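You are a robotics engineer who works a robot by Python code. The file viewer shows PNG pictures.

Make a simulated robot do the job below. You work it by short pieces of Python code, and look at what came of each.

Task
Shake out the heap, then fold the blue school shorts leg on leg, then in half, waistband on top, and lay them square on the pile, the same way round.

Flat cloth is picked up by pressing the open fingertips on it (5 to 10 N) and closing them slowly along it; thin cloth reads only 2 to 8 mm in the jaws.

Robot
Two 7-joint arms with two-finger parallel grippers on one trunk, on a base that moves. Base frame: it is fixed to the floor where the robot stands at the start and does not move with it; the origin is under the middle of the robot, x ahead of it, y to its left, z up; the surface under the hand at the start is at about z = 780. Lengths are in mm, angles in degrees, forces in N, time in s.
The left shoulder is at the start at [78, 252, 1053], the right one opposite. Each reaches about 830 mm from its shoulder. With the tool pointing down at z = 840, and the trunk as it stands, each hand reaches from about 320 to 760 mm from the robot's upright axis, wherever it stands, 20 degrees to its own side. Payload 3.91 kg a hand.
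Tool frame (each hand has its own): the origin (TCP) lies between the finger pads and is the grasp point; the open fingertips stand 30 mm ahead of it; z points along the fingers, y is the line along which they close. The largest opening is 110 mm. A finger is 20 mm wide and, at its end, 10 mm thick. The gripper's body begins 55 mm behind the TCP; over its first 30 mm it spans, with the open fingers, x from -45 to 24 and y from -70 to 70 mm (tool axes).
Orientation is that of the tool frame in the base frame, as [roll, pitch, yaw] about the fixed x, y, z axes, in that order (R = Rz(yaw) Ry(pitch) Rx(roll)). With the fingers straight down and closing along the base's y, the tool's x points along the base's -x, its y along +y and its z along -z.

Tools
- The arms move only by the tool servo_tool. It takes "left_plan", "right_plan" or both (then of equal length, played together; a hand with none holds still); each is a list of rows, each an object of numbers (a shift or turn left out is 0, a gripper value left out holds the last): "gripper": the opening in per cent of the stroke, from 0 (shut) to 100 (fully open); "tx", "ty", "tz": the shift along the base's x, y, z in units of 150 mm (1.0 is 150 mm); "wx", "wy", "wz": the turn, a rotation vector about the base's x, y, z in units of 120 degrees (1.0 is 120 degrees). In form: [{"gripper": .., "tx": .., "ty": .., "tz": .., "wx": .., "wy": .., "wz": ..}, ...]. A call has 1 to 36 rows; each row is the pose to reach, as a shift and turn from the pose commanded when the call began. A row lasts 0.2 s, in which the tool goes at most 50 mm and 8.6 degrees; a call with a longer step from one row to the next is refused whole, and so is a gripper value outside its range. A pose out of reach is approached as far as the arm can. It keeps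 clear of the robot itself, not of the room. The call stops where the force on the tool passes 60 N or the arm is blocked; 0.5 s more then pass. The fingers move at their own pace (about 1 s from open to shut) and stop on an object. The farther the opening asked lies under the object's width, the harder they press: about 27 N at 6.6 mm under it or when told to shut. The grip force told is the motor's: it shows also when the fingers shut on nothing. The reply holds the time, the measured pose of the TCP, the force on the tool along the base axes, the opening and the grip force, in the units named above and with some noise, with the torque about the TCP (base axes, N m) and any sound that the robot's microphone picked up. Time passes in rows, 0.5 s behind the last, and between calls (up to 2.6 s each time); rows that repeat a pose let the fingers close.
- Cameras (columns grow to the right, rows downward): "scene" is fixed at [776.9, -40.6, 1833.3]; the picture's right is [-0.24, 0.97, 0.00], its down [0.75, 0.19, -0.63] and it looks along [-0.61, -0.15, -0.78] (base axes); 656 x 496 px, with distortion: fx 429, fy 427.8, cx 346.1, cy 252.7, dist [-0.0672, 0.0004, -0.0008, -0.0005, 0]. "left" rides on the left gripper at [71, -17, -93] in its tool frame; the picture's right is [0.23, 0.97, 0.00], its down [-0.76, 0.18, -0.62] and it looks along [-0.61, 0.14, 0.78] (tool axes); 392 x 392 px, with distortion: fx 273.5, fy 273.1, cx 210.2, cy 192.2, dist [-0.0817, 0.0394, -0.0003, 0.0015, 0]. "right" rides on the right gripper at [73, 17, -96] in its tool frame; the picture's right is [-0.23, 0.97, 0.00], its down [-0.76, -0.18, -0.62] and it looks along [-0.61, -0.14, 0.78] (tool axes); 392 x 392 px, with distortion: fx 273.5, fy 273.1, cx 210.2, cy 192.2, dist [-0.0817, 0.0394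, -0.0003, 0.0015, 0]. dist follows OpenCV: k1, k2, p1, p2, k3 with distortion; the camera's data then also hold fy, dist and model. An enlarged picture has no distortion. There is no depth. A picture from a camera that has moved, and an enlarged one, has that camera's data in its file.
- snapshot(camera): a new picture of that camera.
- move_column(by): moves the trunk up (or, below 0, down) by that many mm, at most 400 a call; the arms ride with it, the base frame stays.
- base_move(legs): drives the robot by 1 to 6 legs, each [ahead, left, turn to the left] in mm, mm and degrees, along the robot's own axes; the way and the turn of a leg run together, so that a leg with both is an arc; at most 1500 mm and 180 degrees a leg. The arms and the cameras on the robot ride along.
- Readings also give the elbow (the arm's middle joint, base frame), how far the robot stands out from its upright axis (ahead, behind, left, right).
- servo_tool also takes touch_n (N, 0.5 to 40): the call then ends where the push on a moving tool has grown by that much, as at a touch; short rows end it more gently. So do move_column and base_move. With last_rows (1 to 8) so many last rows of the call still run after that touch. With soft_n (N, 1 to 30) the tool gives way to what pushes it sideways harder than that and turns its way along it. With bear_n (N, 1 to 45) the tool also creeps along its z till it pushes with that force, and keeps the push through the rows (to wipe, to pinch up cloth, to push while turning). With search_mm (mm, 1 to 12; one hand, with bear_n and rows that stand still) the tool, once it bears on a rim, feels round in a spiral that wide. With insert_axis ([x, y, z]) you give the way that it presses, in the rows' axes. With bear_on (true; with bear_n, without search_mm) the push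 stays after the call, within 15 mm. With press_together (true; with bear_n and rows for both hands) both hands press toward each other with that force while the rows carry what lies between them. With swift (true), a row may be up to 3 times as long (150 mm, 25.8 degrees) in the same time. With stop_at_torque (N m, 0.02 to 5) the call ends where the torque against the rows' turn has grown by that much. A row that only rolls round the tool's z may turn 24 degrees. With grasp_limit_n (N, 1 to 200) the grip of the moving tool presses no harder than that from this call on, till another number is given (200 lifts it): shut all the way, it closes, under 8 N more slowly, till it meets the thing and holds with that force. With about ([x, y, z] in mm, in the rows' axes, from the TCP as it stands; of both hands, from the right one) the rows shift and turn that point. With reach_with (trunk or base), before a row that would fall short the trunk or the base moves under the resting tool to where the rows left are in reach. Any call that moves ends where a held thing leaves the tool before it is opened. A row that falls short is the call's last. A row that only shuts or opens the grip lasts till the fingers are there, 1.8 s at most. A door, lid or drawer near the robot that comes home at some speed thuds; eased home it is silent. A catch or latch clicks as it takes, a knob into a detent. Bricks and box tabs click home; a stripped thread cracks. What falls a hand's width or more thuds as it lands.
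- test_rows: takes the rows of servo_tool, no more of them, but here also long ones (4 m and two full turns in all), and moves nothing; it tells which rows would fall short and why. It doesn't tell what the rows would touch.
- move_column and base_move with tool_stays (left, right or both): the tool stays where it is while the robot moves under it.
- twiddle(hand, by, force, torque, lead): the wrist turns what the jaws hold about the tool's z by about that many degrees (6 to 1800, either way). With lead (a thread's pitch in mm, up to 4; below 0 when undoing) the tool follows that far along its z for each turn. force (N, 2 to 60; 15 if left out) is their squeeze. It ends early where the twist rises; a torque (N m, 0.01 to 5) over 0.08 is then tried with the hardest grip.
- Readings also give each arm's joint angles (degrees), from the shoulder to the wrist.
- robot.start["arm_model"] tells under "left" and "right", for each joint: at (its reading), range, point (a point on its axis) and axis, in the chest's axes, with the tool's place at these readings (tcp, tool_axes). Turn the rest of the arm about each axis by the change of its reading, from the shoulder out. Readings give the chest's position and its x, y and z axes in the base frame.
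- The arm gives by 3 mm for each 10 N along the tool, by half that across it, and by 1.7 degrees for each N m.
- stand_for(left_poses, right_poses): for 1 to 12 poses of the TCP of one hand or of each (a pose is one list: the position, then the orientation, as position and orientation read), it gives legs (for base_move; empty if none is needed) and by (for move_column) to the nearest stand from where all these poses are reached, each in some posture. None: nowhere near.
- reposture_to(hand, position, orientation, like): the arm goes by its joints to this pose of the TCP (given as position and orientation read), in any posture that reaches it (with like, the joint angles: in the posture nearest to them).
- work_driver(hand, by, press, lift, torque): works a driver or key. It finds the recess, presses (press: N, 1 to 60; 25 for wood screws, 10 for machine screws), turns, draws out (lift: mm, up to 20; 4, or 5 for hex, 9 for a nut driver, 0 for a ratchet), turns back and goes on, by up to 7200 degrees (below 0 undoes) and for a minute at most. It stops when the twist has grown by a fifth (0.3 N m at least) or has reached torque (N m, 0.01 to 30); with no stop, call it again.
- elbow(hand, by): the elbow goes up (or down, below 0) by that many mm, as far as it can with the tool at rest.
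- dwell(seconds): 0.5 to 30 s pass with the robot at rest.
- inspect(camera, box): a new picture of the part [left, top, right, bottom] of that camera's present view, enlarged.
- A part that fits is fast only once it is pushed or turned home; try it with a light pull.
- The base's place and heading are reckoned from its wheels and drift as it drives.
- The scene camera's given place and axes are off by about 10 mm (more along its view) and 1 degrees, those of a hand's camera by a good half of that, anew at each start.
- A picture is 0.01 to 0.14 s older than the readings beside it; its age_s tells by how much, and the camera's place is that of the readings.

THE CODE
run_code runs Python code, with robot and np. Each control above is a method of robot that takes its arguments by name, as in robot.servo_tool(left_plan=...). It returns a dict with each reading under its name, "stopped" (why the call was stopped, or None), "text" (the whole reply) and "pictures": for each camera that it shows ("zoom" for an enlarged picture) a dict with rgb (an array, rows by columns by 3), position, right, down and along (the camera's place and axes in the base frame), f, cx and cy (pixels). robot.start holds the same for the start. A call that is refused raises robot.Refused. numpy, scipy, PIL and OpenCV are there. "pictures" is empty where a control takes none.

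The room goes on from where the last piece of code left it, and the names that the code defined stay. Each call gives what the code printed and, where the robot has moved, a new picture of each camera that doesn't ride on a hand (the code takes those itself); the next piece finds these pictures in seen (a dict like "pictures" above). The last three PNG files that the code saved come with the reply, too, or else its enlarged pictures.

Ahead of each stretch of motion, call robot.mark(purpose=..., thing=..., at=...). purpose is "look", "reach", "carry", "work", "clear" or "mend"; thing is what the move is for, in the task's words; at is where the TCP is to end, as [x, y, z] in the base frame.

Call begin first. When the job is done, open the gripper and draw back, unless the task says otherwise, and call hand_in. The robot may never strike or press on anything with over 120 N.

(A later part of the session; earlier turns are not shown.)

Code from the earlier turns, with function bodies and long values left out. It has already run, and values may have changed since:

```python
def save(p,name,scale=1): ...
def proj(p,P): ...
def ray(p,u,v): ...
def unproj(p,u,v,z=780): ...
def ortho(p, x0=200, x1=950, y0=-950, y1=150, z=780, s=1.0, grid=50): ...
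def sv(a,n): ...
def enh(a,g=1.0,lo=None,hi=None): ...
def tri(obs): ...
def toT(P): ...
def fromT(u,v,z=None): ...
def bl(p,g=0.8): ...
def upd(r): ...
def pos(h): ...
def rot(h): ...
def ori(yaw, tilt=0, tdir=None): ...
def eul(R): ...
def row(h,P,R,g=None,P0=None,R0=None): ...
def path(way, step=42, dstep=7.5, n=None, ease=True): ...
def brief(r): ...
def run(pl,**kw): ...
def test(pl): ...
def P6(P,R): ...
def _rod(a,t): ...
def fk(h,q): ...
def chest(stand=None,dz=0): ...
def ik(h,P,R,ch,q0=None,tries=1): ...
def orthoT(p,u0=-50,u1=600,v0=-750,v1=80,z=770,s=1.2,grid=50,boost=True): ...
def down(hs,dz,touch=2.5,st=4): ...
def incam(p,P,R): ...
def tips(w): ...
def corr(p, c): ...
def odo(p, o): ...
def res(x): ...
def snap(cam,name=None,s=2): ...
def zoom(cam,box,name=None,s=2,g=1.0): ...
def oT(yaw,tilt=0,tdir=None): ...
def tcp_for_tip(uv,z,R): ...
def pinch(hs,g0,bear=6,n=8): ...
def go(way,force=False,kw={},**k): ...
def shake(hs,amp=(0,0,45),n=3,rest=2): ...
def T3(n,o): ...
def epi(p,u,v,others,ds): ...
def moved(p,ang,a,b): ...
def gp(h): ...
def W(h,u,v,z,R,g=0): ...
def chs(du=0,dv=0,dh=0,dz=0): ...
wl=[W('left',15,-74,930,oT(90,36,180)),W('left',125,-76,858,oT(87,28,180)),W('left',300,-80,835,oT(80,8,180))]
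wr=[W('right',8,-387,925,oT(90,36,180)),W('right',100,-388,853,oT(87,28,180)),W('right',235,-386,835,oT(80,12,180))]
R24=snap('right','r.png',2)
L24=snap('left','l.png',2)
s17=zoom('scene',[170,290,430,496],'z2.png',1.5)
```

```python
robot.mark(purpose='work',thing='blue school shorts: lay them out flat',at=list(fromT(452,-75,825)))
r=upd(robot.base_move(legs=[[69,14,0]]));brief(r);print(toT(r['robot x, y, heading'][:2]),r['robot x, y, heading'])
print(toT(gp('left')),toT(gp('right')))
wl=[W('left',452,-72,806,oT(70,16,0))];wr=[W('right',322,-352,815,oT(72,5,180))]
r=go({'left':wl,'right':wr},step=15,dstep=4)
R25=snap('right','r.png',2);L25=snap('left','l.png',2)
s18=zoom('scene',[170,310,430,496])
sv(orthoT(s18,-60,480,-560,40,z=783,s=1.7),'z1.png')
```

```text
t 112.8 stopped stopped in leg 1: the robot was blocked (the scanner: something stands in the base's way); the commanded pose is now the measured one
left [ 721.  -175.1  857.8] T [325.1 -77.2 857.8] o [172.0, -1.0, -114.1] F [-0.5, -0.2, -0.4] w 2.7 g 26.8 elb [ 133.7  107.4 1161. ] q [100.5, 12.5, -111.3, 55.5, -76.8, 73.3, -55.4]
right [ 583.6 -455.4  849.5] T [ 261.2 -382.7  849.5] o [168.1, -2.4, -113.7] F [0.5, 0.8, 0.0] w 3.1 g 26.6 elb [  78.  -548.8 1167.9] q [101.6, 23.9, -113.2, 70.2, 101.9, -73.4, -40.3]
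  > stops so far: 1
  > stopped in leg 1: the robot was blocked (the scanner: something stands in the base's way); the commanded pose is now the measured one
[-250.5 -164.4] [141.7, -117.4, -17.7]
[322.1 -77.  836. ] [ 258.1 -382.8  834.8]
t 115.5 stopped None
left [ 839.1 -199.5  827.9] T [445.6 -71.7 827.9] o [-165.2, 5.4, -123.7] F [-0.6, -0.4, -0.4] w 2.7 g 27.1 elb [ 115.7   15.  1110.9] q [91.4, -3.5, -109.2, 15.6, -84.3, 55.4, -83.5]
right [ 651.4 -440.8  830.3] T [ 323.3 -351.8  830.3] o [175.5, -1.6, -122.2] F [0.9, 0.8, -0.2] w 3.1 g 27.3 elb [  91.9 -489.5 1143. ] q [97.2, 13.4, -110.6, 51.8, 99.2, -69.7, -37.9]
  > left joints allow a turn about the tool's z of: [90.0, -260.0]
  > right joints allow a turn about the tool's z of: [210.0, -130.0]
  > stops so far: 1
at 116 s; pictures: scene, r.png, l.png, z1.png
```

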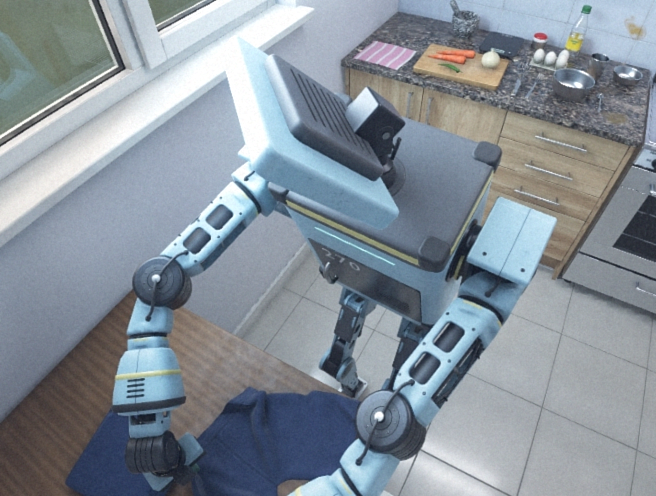

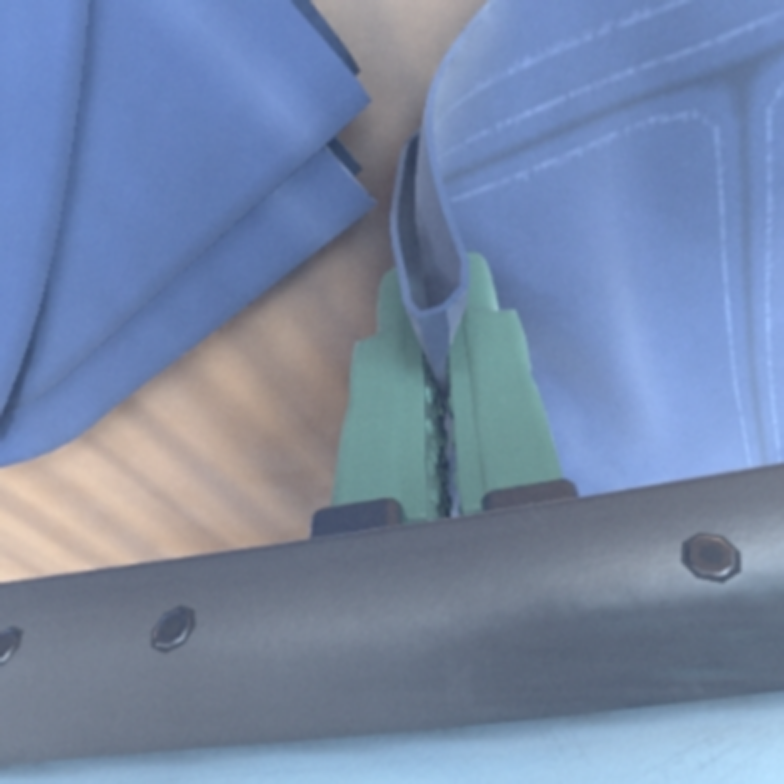

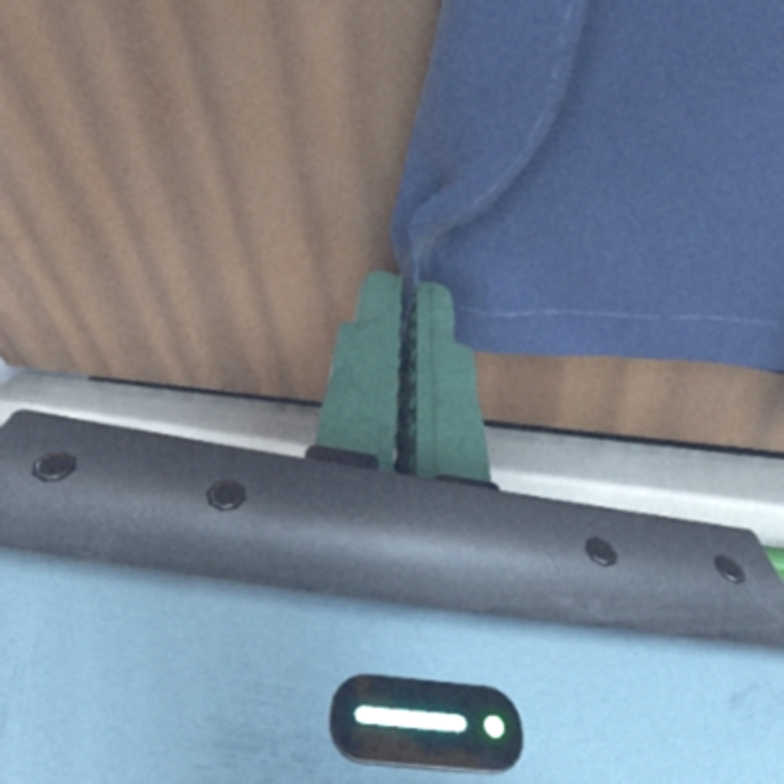

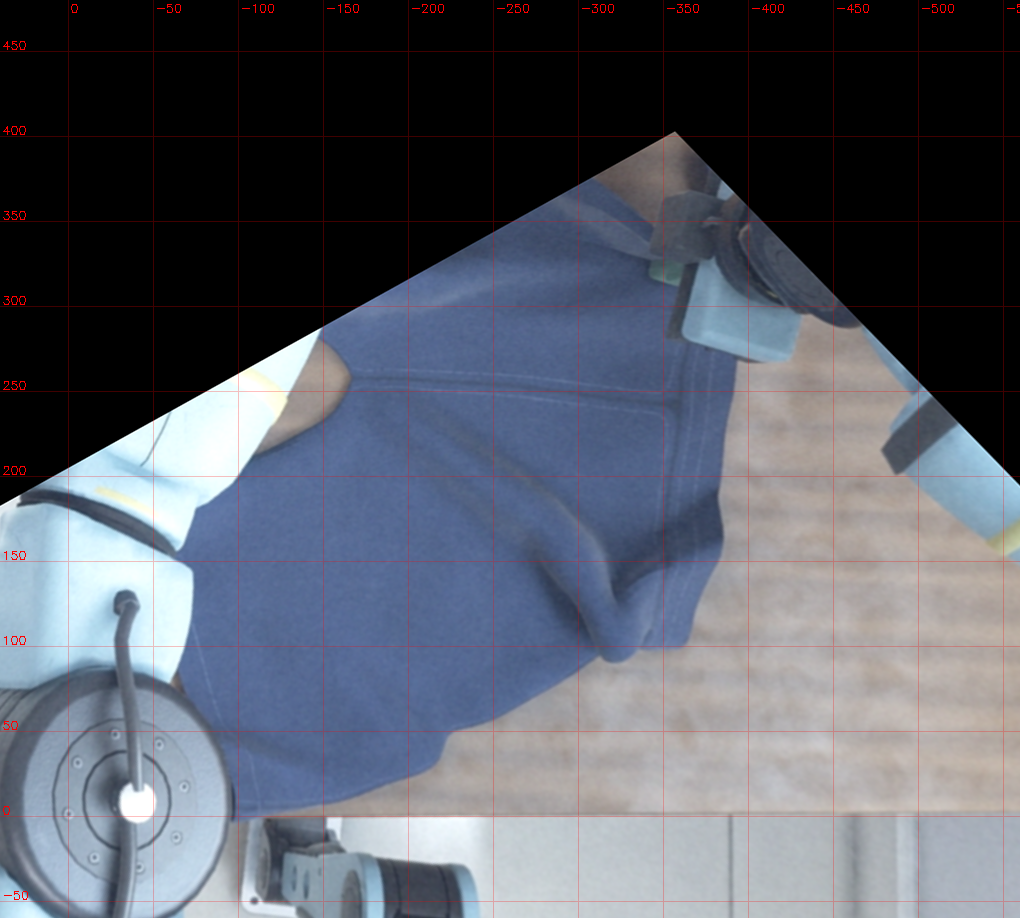

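```python
wl=[W('left',445,-88,828,oT(70,18,0)),W('left',444,-124,845,oT(70,20,0))];wr=[W('right',322,-368,834,oT(72,5,180)),W('right',324,-404,846,oT(72,5,180))]
robot.mark(purpose='work',thing='blue school shorts: lay them out flat',at=list(wr[-1][0]))
r=go({'left':wl,'right':wr},step=12,dstep=4)
R26=snap('right','r.png',2);L26=snap('left','l.png',2)
s19=zoom('scene',[170,310,430,496])
sv(orthoT(s19,-60,480,-560,40,z=783,s=1.7),'z1.png')
```

```text
t 117.5 stopped None
left [ 817.4 -248.5  864.9] T [ 436.7 -124.5  864.9] o [-161.2, 6.7, -123.1] F [0.1, -0.2, -0.2] w 2.7 g 26.9 elb [ 129.3   35.1 1148.2] q [98.5, -0.1, -113.9, 36.1, -91.1, 54.0, -63.4]
right [ 640.3 -491.5  861.1] T [ 325.1 -403.7  861.1] o [174.7, -1.5, -122.1] F [0.6, 0.8, -0.5] w 3.1 g 27.2 elb [  85.5 -529.3 1163.9] q [100.8, 20.5, -110.5, 56.3, 100.8, -72.0, -41.4]
  > left joints allow a turn about the tool's z of: [110.0, -230.0]
  > right joints allow a turn about the tool's z of: [220.0, -130.0]
  > stops so far: 1
at 118 s; pictures: scene, r.png, l.png, z1.png
```

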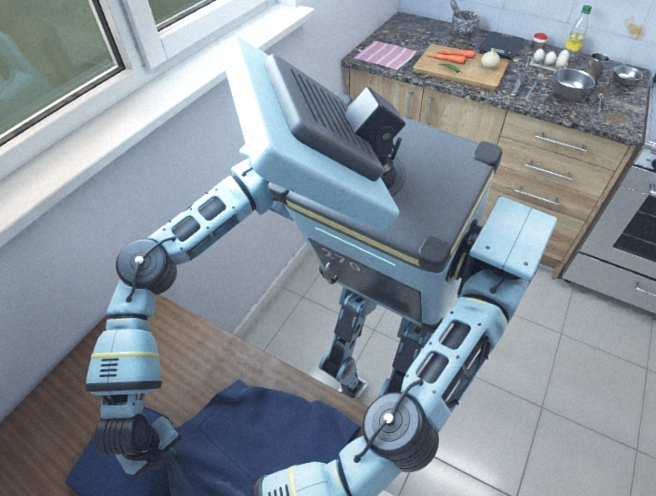

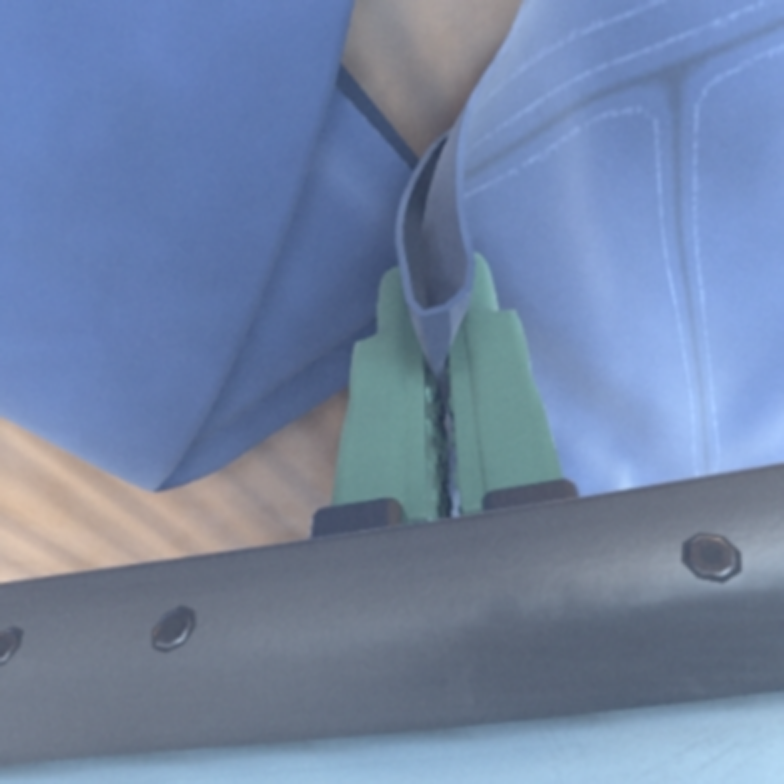

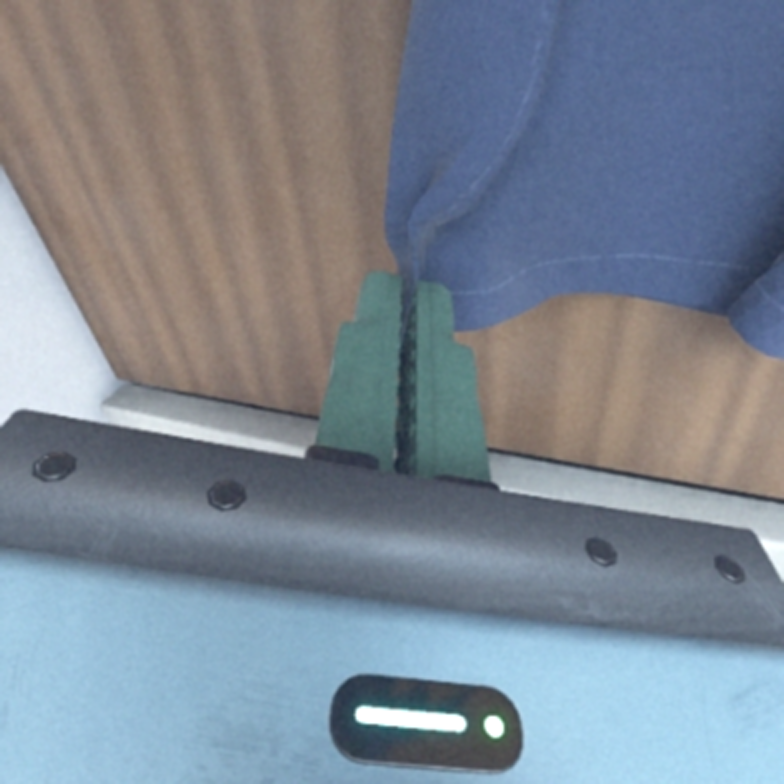

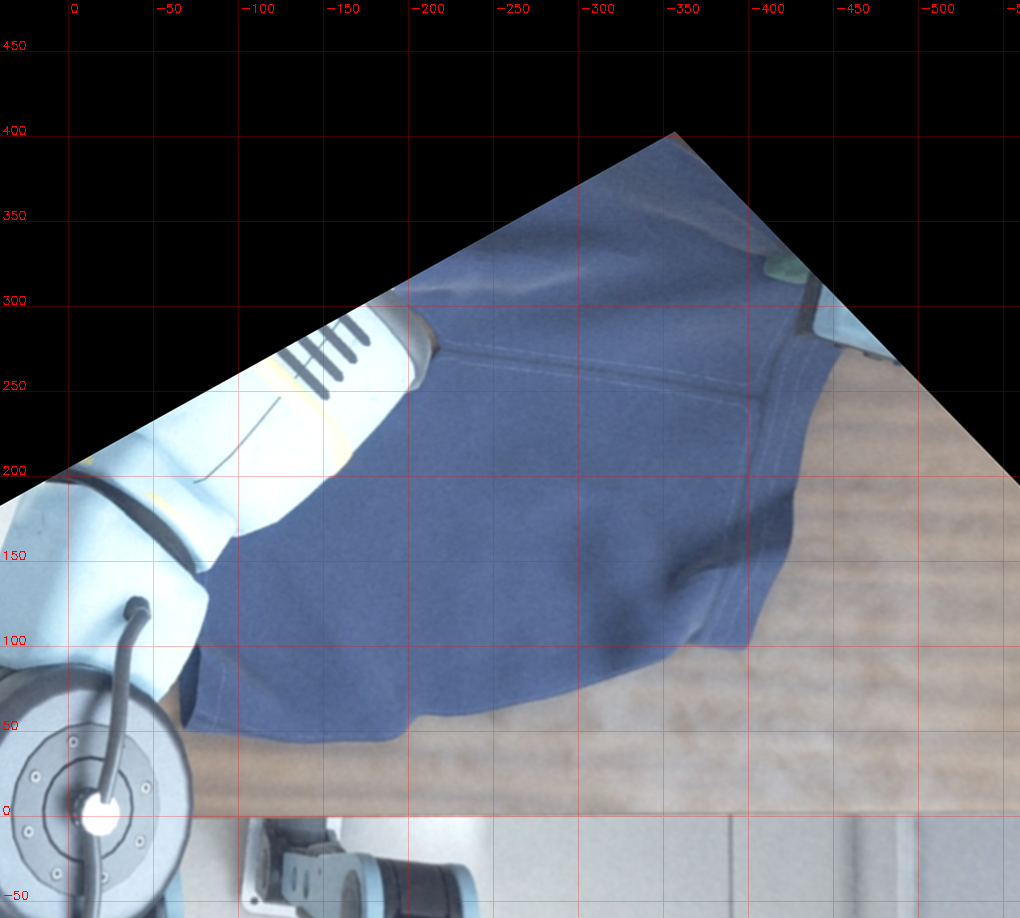

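```python
C0=np.array([271.,-218]);av=np.array([-0.14,-0.99]);bv=np.array([0.99,-0.14])
def CW(h,a_,rad,th,R):
    p=C0+a_*av+rad*np.cos(np.radians(th))*bv
    return W(h,p[0],p[1],783+rad*np.sin(np.radians(th)),R)
wl=[CW('left',-114,200,50,oT(74,8,0)),CW('left',-111,214,85,oT(82,4,0)),CW('left',-110,214,120,oT(92,14,0)),CW('left',-110,212,150,oT(100,22,0))]
wr=[CW('right',179,104,58,oT(75,3,180)),CW('right',180,108,88,oT(82,4,0)),CW('right',180,108,118,oT(92,14,0)),CW('right',180,107,143,oT(100,24,0))]
for a_,b_ in zip(wl,wr): print(toT(a_[0]),toT(b_[0]),ik('left',a_[0],a_[1],chest())[:2],ik('right',b_[0],b_[1],chest()))
robot.mark(purpose='work',thing='blue school shorts: fold leg on leg',at=list(wl[-1][0]))
r=go({'left':wl,'right':wr},step=24,dstep=5)
R27=snap('right','r.png',2);L27=snap('left','l.png',2)
s20=zoom('scene',[170,310,430,496])
sv(orthoT(s20,-60,480,-560,40,z=783,s=1.7),'z1.png')
```

```text
[ 411.2 -123.1  958. ] [ 301.3 -402.9  886.2] (np.float64(0.0005692919912800557), array([ 108.,    3., -108.,   42.,  -81.,   72.,  -64.])) (np.float64(0.0012095328272871682), array([ 105.,   27., -111.,   71.,   97.,  -70.,  -36.]), array([  73.4, -564.2, 1188.5]))
[ 303.5 -110.7 1018.1] [ 248.5 -396.7  905.9] (np.float64(0.0027876306317268255), array([ 121.,   18., -111.,   82.,  -78.,   74.,  -34.])) (np.float64(0.002712804903131819), array([ 109.,   37., -112.,   95.,   86.,  -66.,  -26.]), array([  45.6, -612.8, 1207.7]))
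[175.1 -94.1 989.7] [ 192.  -389.1  892.9] (np.float64(0.005498578729430158), array([ 121.,   28., -111.,  120., -102.,   73.,    9.])) (np.float64(0.004092984761441081), array([ 104.,   44., -111.,  114.,   63.,  -66.,  -17.]), array([  16.5, -646.9, 1187.1]))
[ 96.4 -83.4 909.4] [ 155.1 -384.2  861.1] (np.float64(0.012704605514474306), array([ 108.,   26., -119.,  134., -130.,   80.,   41.])) (np.float64(0.005133038206425556), array([  94.,   47., -110.,  124.,   39.,  -68.,  -12.]), array([  -4.7, -660. , 1146.2]))
t 122.2 stopped None
left [ 497.6 -124.7  909.8] T [ 96.2 -83.5 909.8] o [-157.8, -3.9, -95.1] F [0.1, -0.4, 0.0] w 2.7 g 27.0 elb [ 128.1  165.8 1234.9] q [114.6, 22.1, -125.0, 134.6, -129.5, 74.9, 46.2]
right [ 480.7 -430.8  860.5] T [ 155.4 -384.3  860.5] o [-155.9, -4.0, -95.5] F [0.2, 0.3, 0.0] w 3.1 g 26.9 elb [  19.8 -644.2 1189.9] q [106.4, 42.9, -125.1, 124.0, 39.4, -61.6, -2.6]
  > left joints allow a turn about the tool's z of: [240.0, -170.0]
  > right joints allow a turn about the tool's z of: [270.0, -180.0]
  > stops so far: 1
at 122 s; pictures: scene, r.png, l.png, z1.png
```

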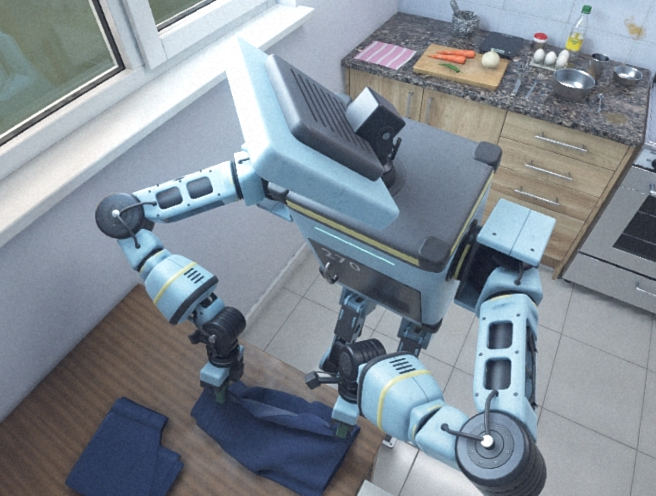

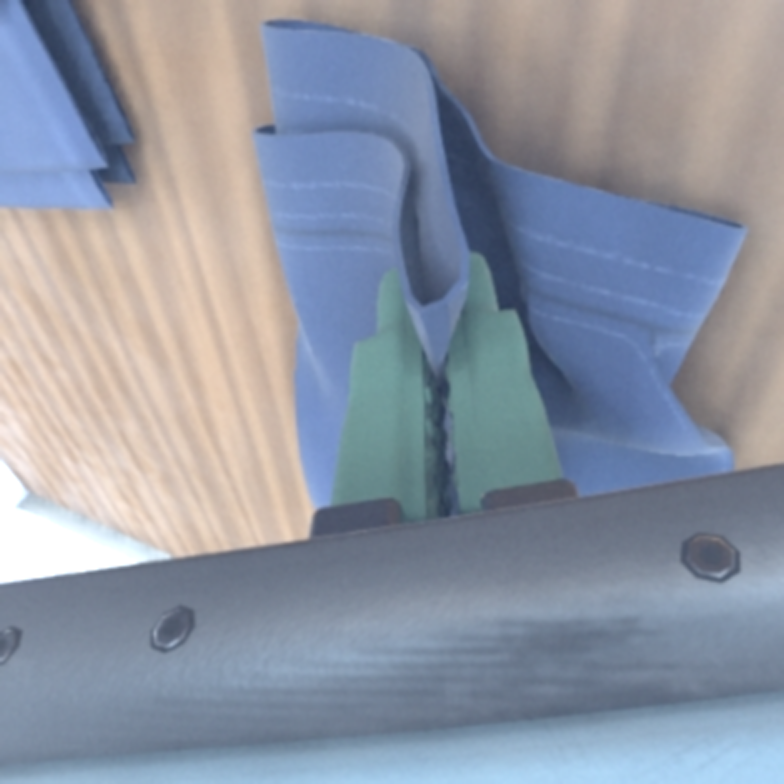

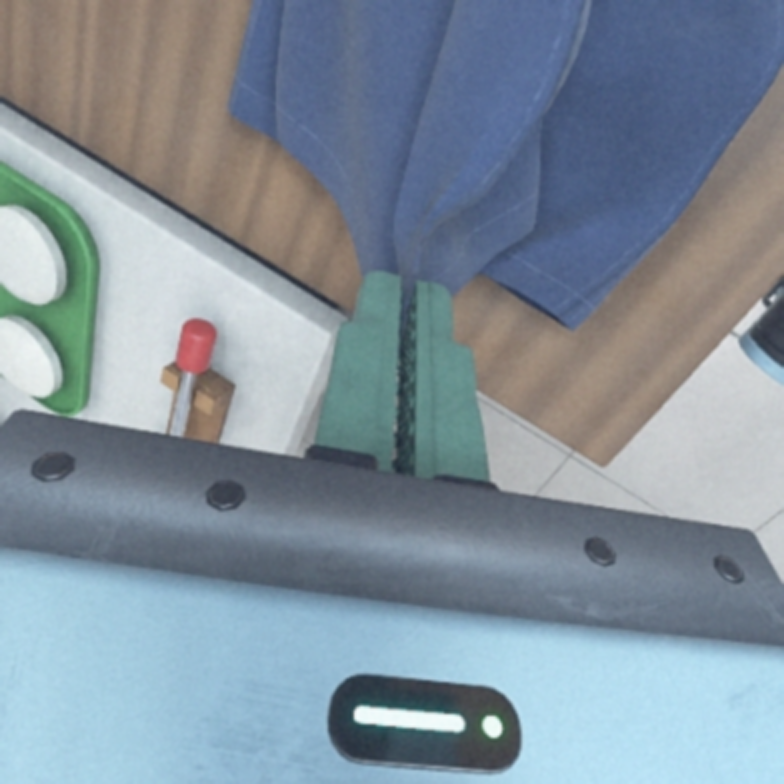

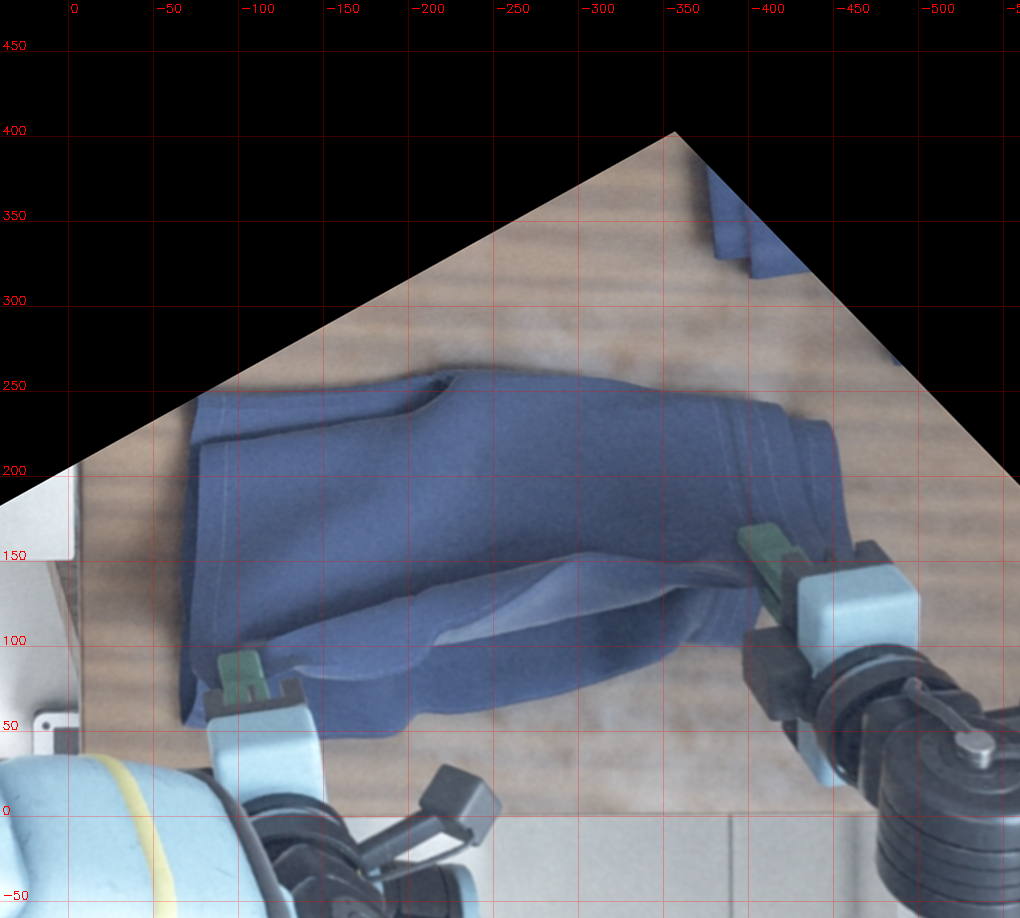

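```python
def sp(u,v,p=None,z=783): return (p or s20,*proj(p or s20,fromT(u,v,z)))
T3('upper inner',[sp(219,-79),(L27,277/2,138/2)])
T3('lower inner',[sp(248,-77),(L27,231/2,115/2)])
T3('lower outer',[sp(53,-67),(L27,573/2,330/2)])
T3('lower waist',[sp(98,-399),(R27,747/2,227/2)])
T3('fold waist inner',[sp(232,-448),(R27,262/2,23/2)])
T3('fold waist outer',[sp(242,-419),(R27,256/2,131/2)])
print(toT(unproj(L27,573/2,330/2,783)),toT(unproj(R27,747/2,227/2,783)),toT(gp('left')),toT(gp('right')))
s21=zoom('scene',[185,365,365,496],'z2.png',1.6)
L28=zoom('left',[100,0,320,180],'z0.png',2.2)
```

```text
upper inner [216.4 -74.8 785.1] [4.8 4.8]
lower inner [244.8 -72.6 781.9] [5.5 5.5]
lower outer [ 52.9 -66.2 787.3] [1.4 1.4]
lower waist [  99.8 -394.   794.4] [0.9 0.9]
fold waist inner [ 233.1 -441.8  795.1] [0.3 0.3]
fold waist outer [ 243.1 -412.5  796.3] [0.3 0.3]
[ 50.9 -63.9 783. ] [  97.4 -389.4  783. ] [104.6 -83.6 889.5] [ 161.6 -384.3  846.8]
at 122 s; pictures: z2.png, z0.png
```

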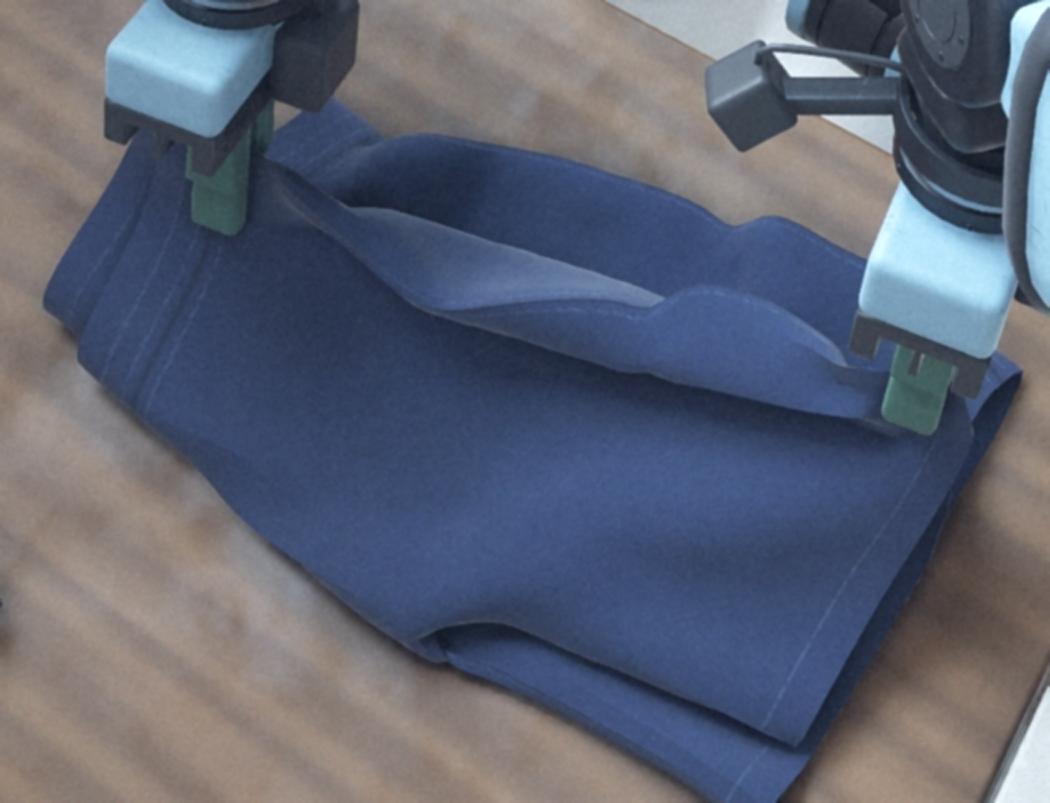

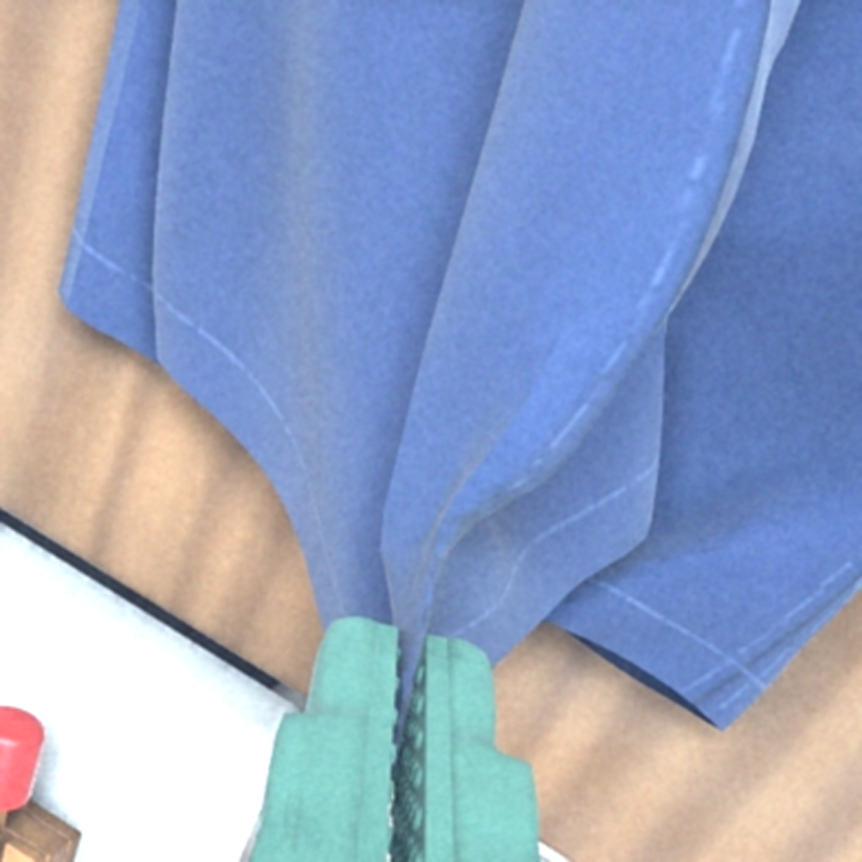

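```python
wl=[W('left',160,-90,950,oT(95,14,0)),W('left',245,-100,978,oT(88,4,0))]
wr=[W('right',180,-388,866,oT(97,18,0)),W('right',212,-392,882,oT(92,10,0))]
robot.mark(purpose='mend',thing='blue school shorts: leg on leg',at=list(wl[-1][0]))
r=go({'left':wl,'right':wr},step=26,dstep=5)
L29=snap('left','l.png',2)
s22=zoom('scene',[185,365,365,496],'z2.png',1.6)
```

```text
t 124.4 stopped None
left [ 636.6 -177.3  999.5] T [ 243.9 -100.2  999.5] o [-176.3, 0.3, -106.0] F [-0.3, -0.1, -0.7] w 2.7 g 27.3 elb [ 119.   172.8 1280.1] q [121.9, 23.7, -112.9, 98.0, -82.5, 70.8, -17.1]
right [ 531.4 -451.8  897.6] T [ 209.8 -392.1  897.6] o [-170.0, -0.1, -102.1] F [0.2, 0.9, -0.1] w 3.1 g 27.0 elb [  35.1 -626.8 1228.2] q [113.9, 39.2, -121.3, 108.1, 75.7, -58.5, -22.2]
  > left joints allow a turn about the tool's z of: [150.0, -190.0]
  > right joints allow a turn about the tool's z of: [200.0, -150.0]
  > stops so far: 1
at 125 s; pictures: scene, l.png, z2.png
```

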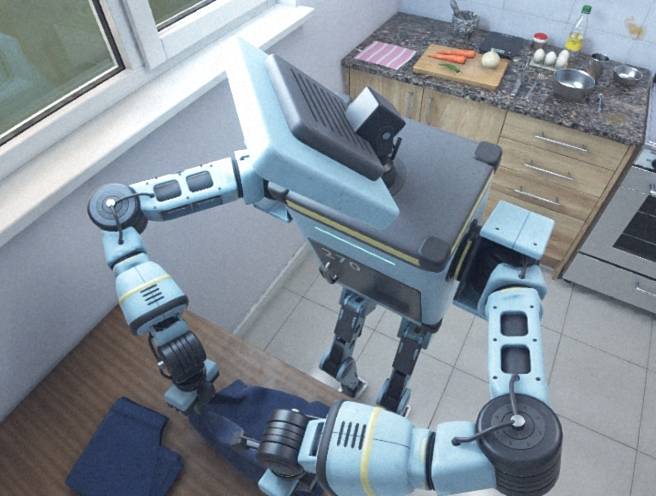

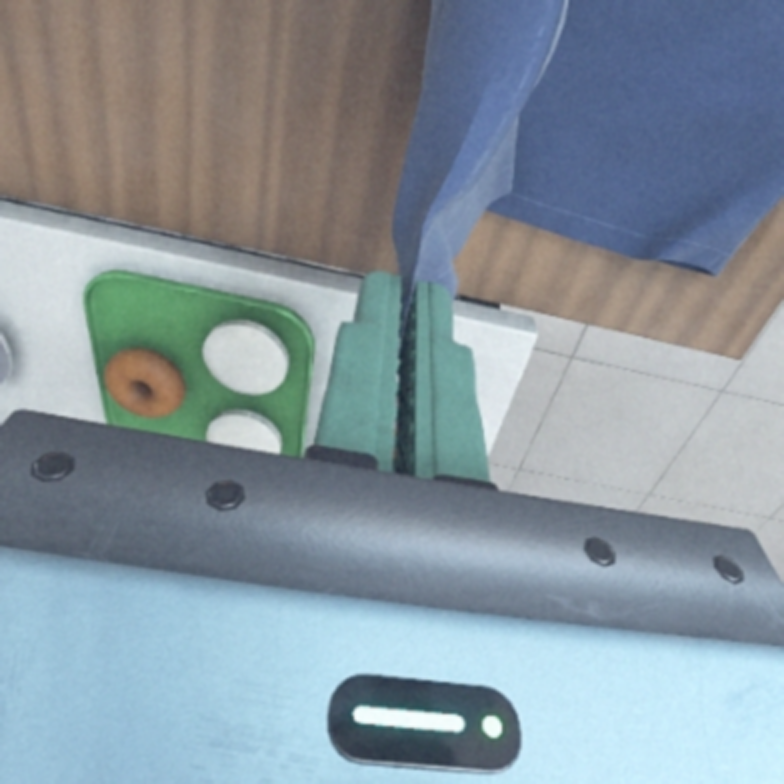

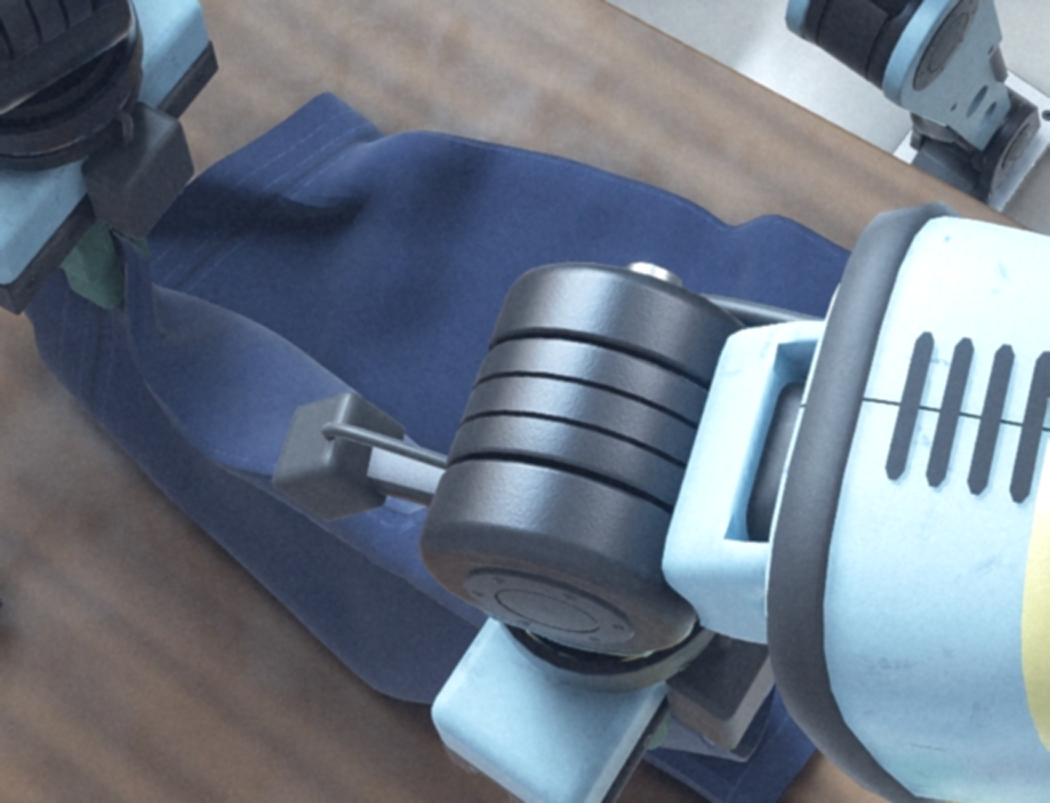

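```python
print([toT(unproj(s22,745/1.6,760/1.6,zz)) for zz in(790,805,820)])
wl=[W('left',238,-97,950,oT(90,8,0)),W('left',190,-92,918,oT(94,16,0)),W('left',135,-87,865,oT(98,24,0)),W('left',92,-84,826,oT(101,28,0))]
wr=[W('right',205,-391,872,oT(93,14,0)),W('right',185,-389,860,oT(96,22,0)),W('right',162,-386,842,oT(99,30,0)),W('right',142,-383,826,oT(101,36,0))]
robot.mark(purpose='work',thing='blue school shorts: fold leg on leg',at=list(wl[-1][0]))
r=go({'left':wl,'right':wr},step=20,dstep=5)
L30=snap('left','l.png',2);R30=snap('right','r.png',2)
s23=zoom('scene',[185,365,365,496],'z2.png',1.6)
sv(orthoT(s23,0,330,-500,0,z=788,s=2),'z1.png')
```

```text
[array([232.3, -91.4, 790. ]), array([233.9, -89.1, 805. ]), array([235.5, -86.8, 820. ])]
t 127.7 stopped None
left [ 483.5 -120.8  845.9] T [ 81.6 -83.2 845.9] o [-152.6, -4.9, -94.9] F [0.5, -0.2, 0.1] w 2.7 g 26.5 elb [ 129.8  145.7 1168.8] q [103.4, 18.2, -130.7, 131.1, -146.0, 80.9, 54.2]
right [ 459.4 -423.6  837.9] T [ 133.  -382.6  837.9] o [-144.6, -6.6, -95.3] F [0.1, 0.2, 0.0] w 3.1 g 26.8 elb [   6.7 -649.5 1146. ] q [96.4, 44.2, -125.7, 128.2, 14.8, -69.9, 6.8]
  > left joints allow a turn about the tool's z of: [240.0, -150.0]
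  > right joints allow a turn about the tool's z of: [270.0, -200.0]
  > stops so far: 1
at 128 s; pictures: scene, r.png, z2.png, z1.png
```

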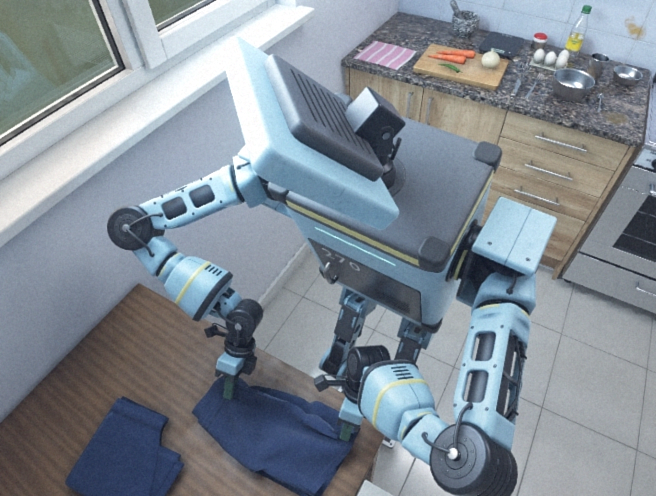

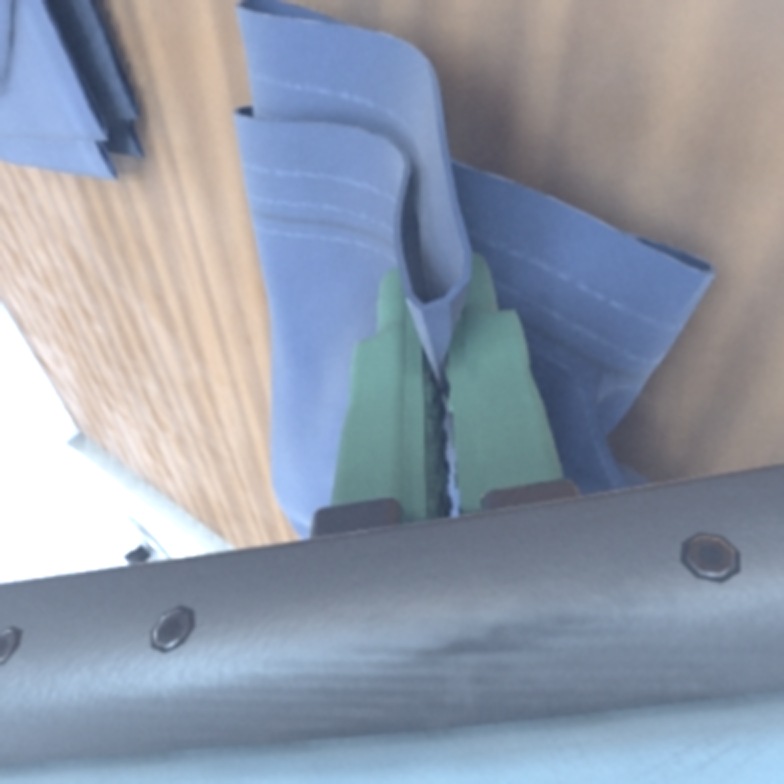

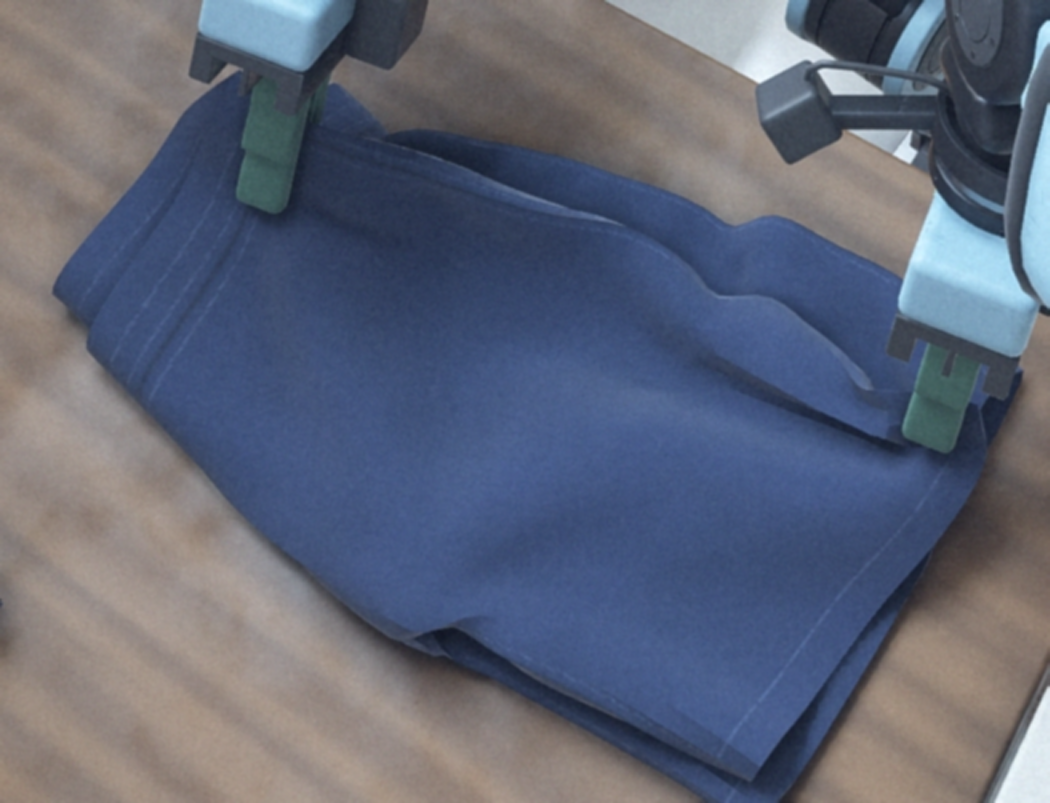

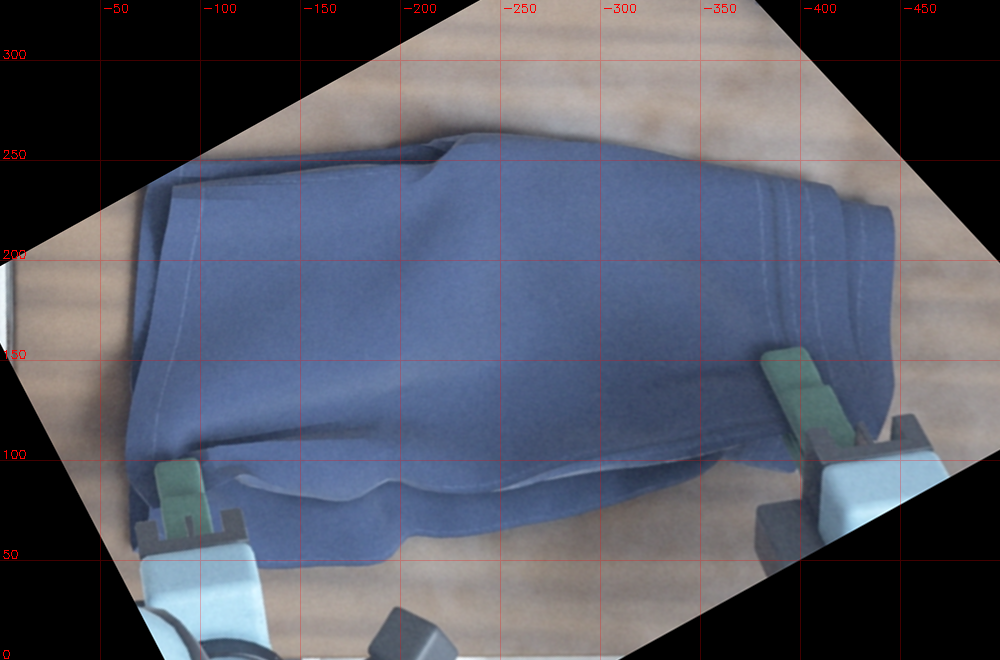

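```python
Rl=oT(101,28,0);Rr=oT(101,38,0)
wl=[W('left',70,-85,803,Rl)];wr=[W('right',127,-382,811,Rr)]
robot.mark(purpose='work',thing='blue school shorts: fold leg on leg',at=list(wl[-1][0]))
r=go({'left':wl,'right':wr},step=10,dstep=5)
s24=zoom('scene',[185,365,365,496],'z2.png',1.6)
L31=snap('left','l.png',2);R31=snap('right','r.png',2)
```

```text
t 129.2 stopped None
left [ 462.1 -117.9  822. ] T [ 60.1 -85.7 822. ] o [-152.0, -5.2, -94.5] F [0.4, 0.0, 0.6] w 2.7 g 26.8 elb [ 127.4  132.6 1139.9] q [98.3, 15.7, -132.6, 130.1, -150.5, 84.1, 57.9]
right [ 444.3 -419.4  822.7] T [ 117.4 -382.3  822.7] o [-142.6, -6.8, -95.7] F [0.5, 0.2, 0.2] w 3.1 g 27.1 elb [  -7.  -653.1 1120.1] q [89.8, 45.3, -123.6, 128.5, 7.9, -72.6, 7.3]
  > left joints allow a turn about the tool's z of: [250.0, -140.0]
  > right joints allow a turn about the tool's z of: [270.0, -200.0]
  > stops so far: 1
at 129 s; pictures: scene, z2.png, l.png, r.png
```

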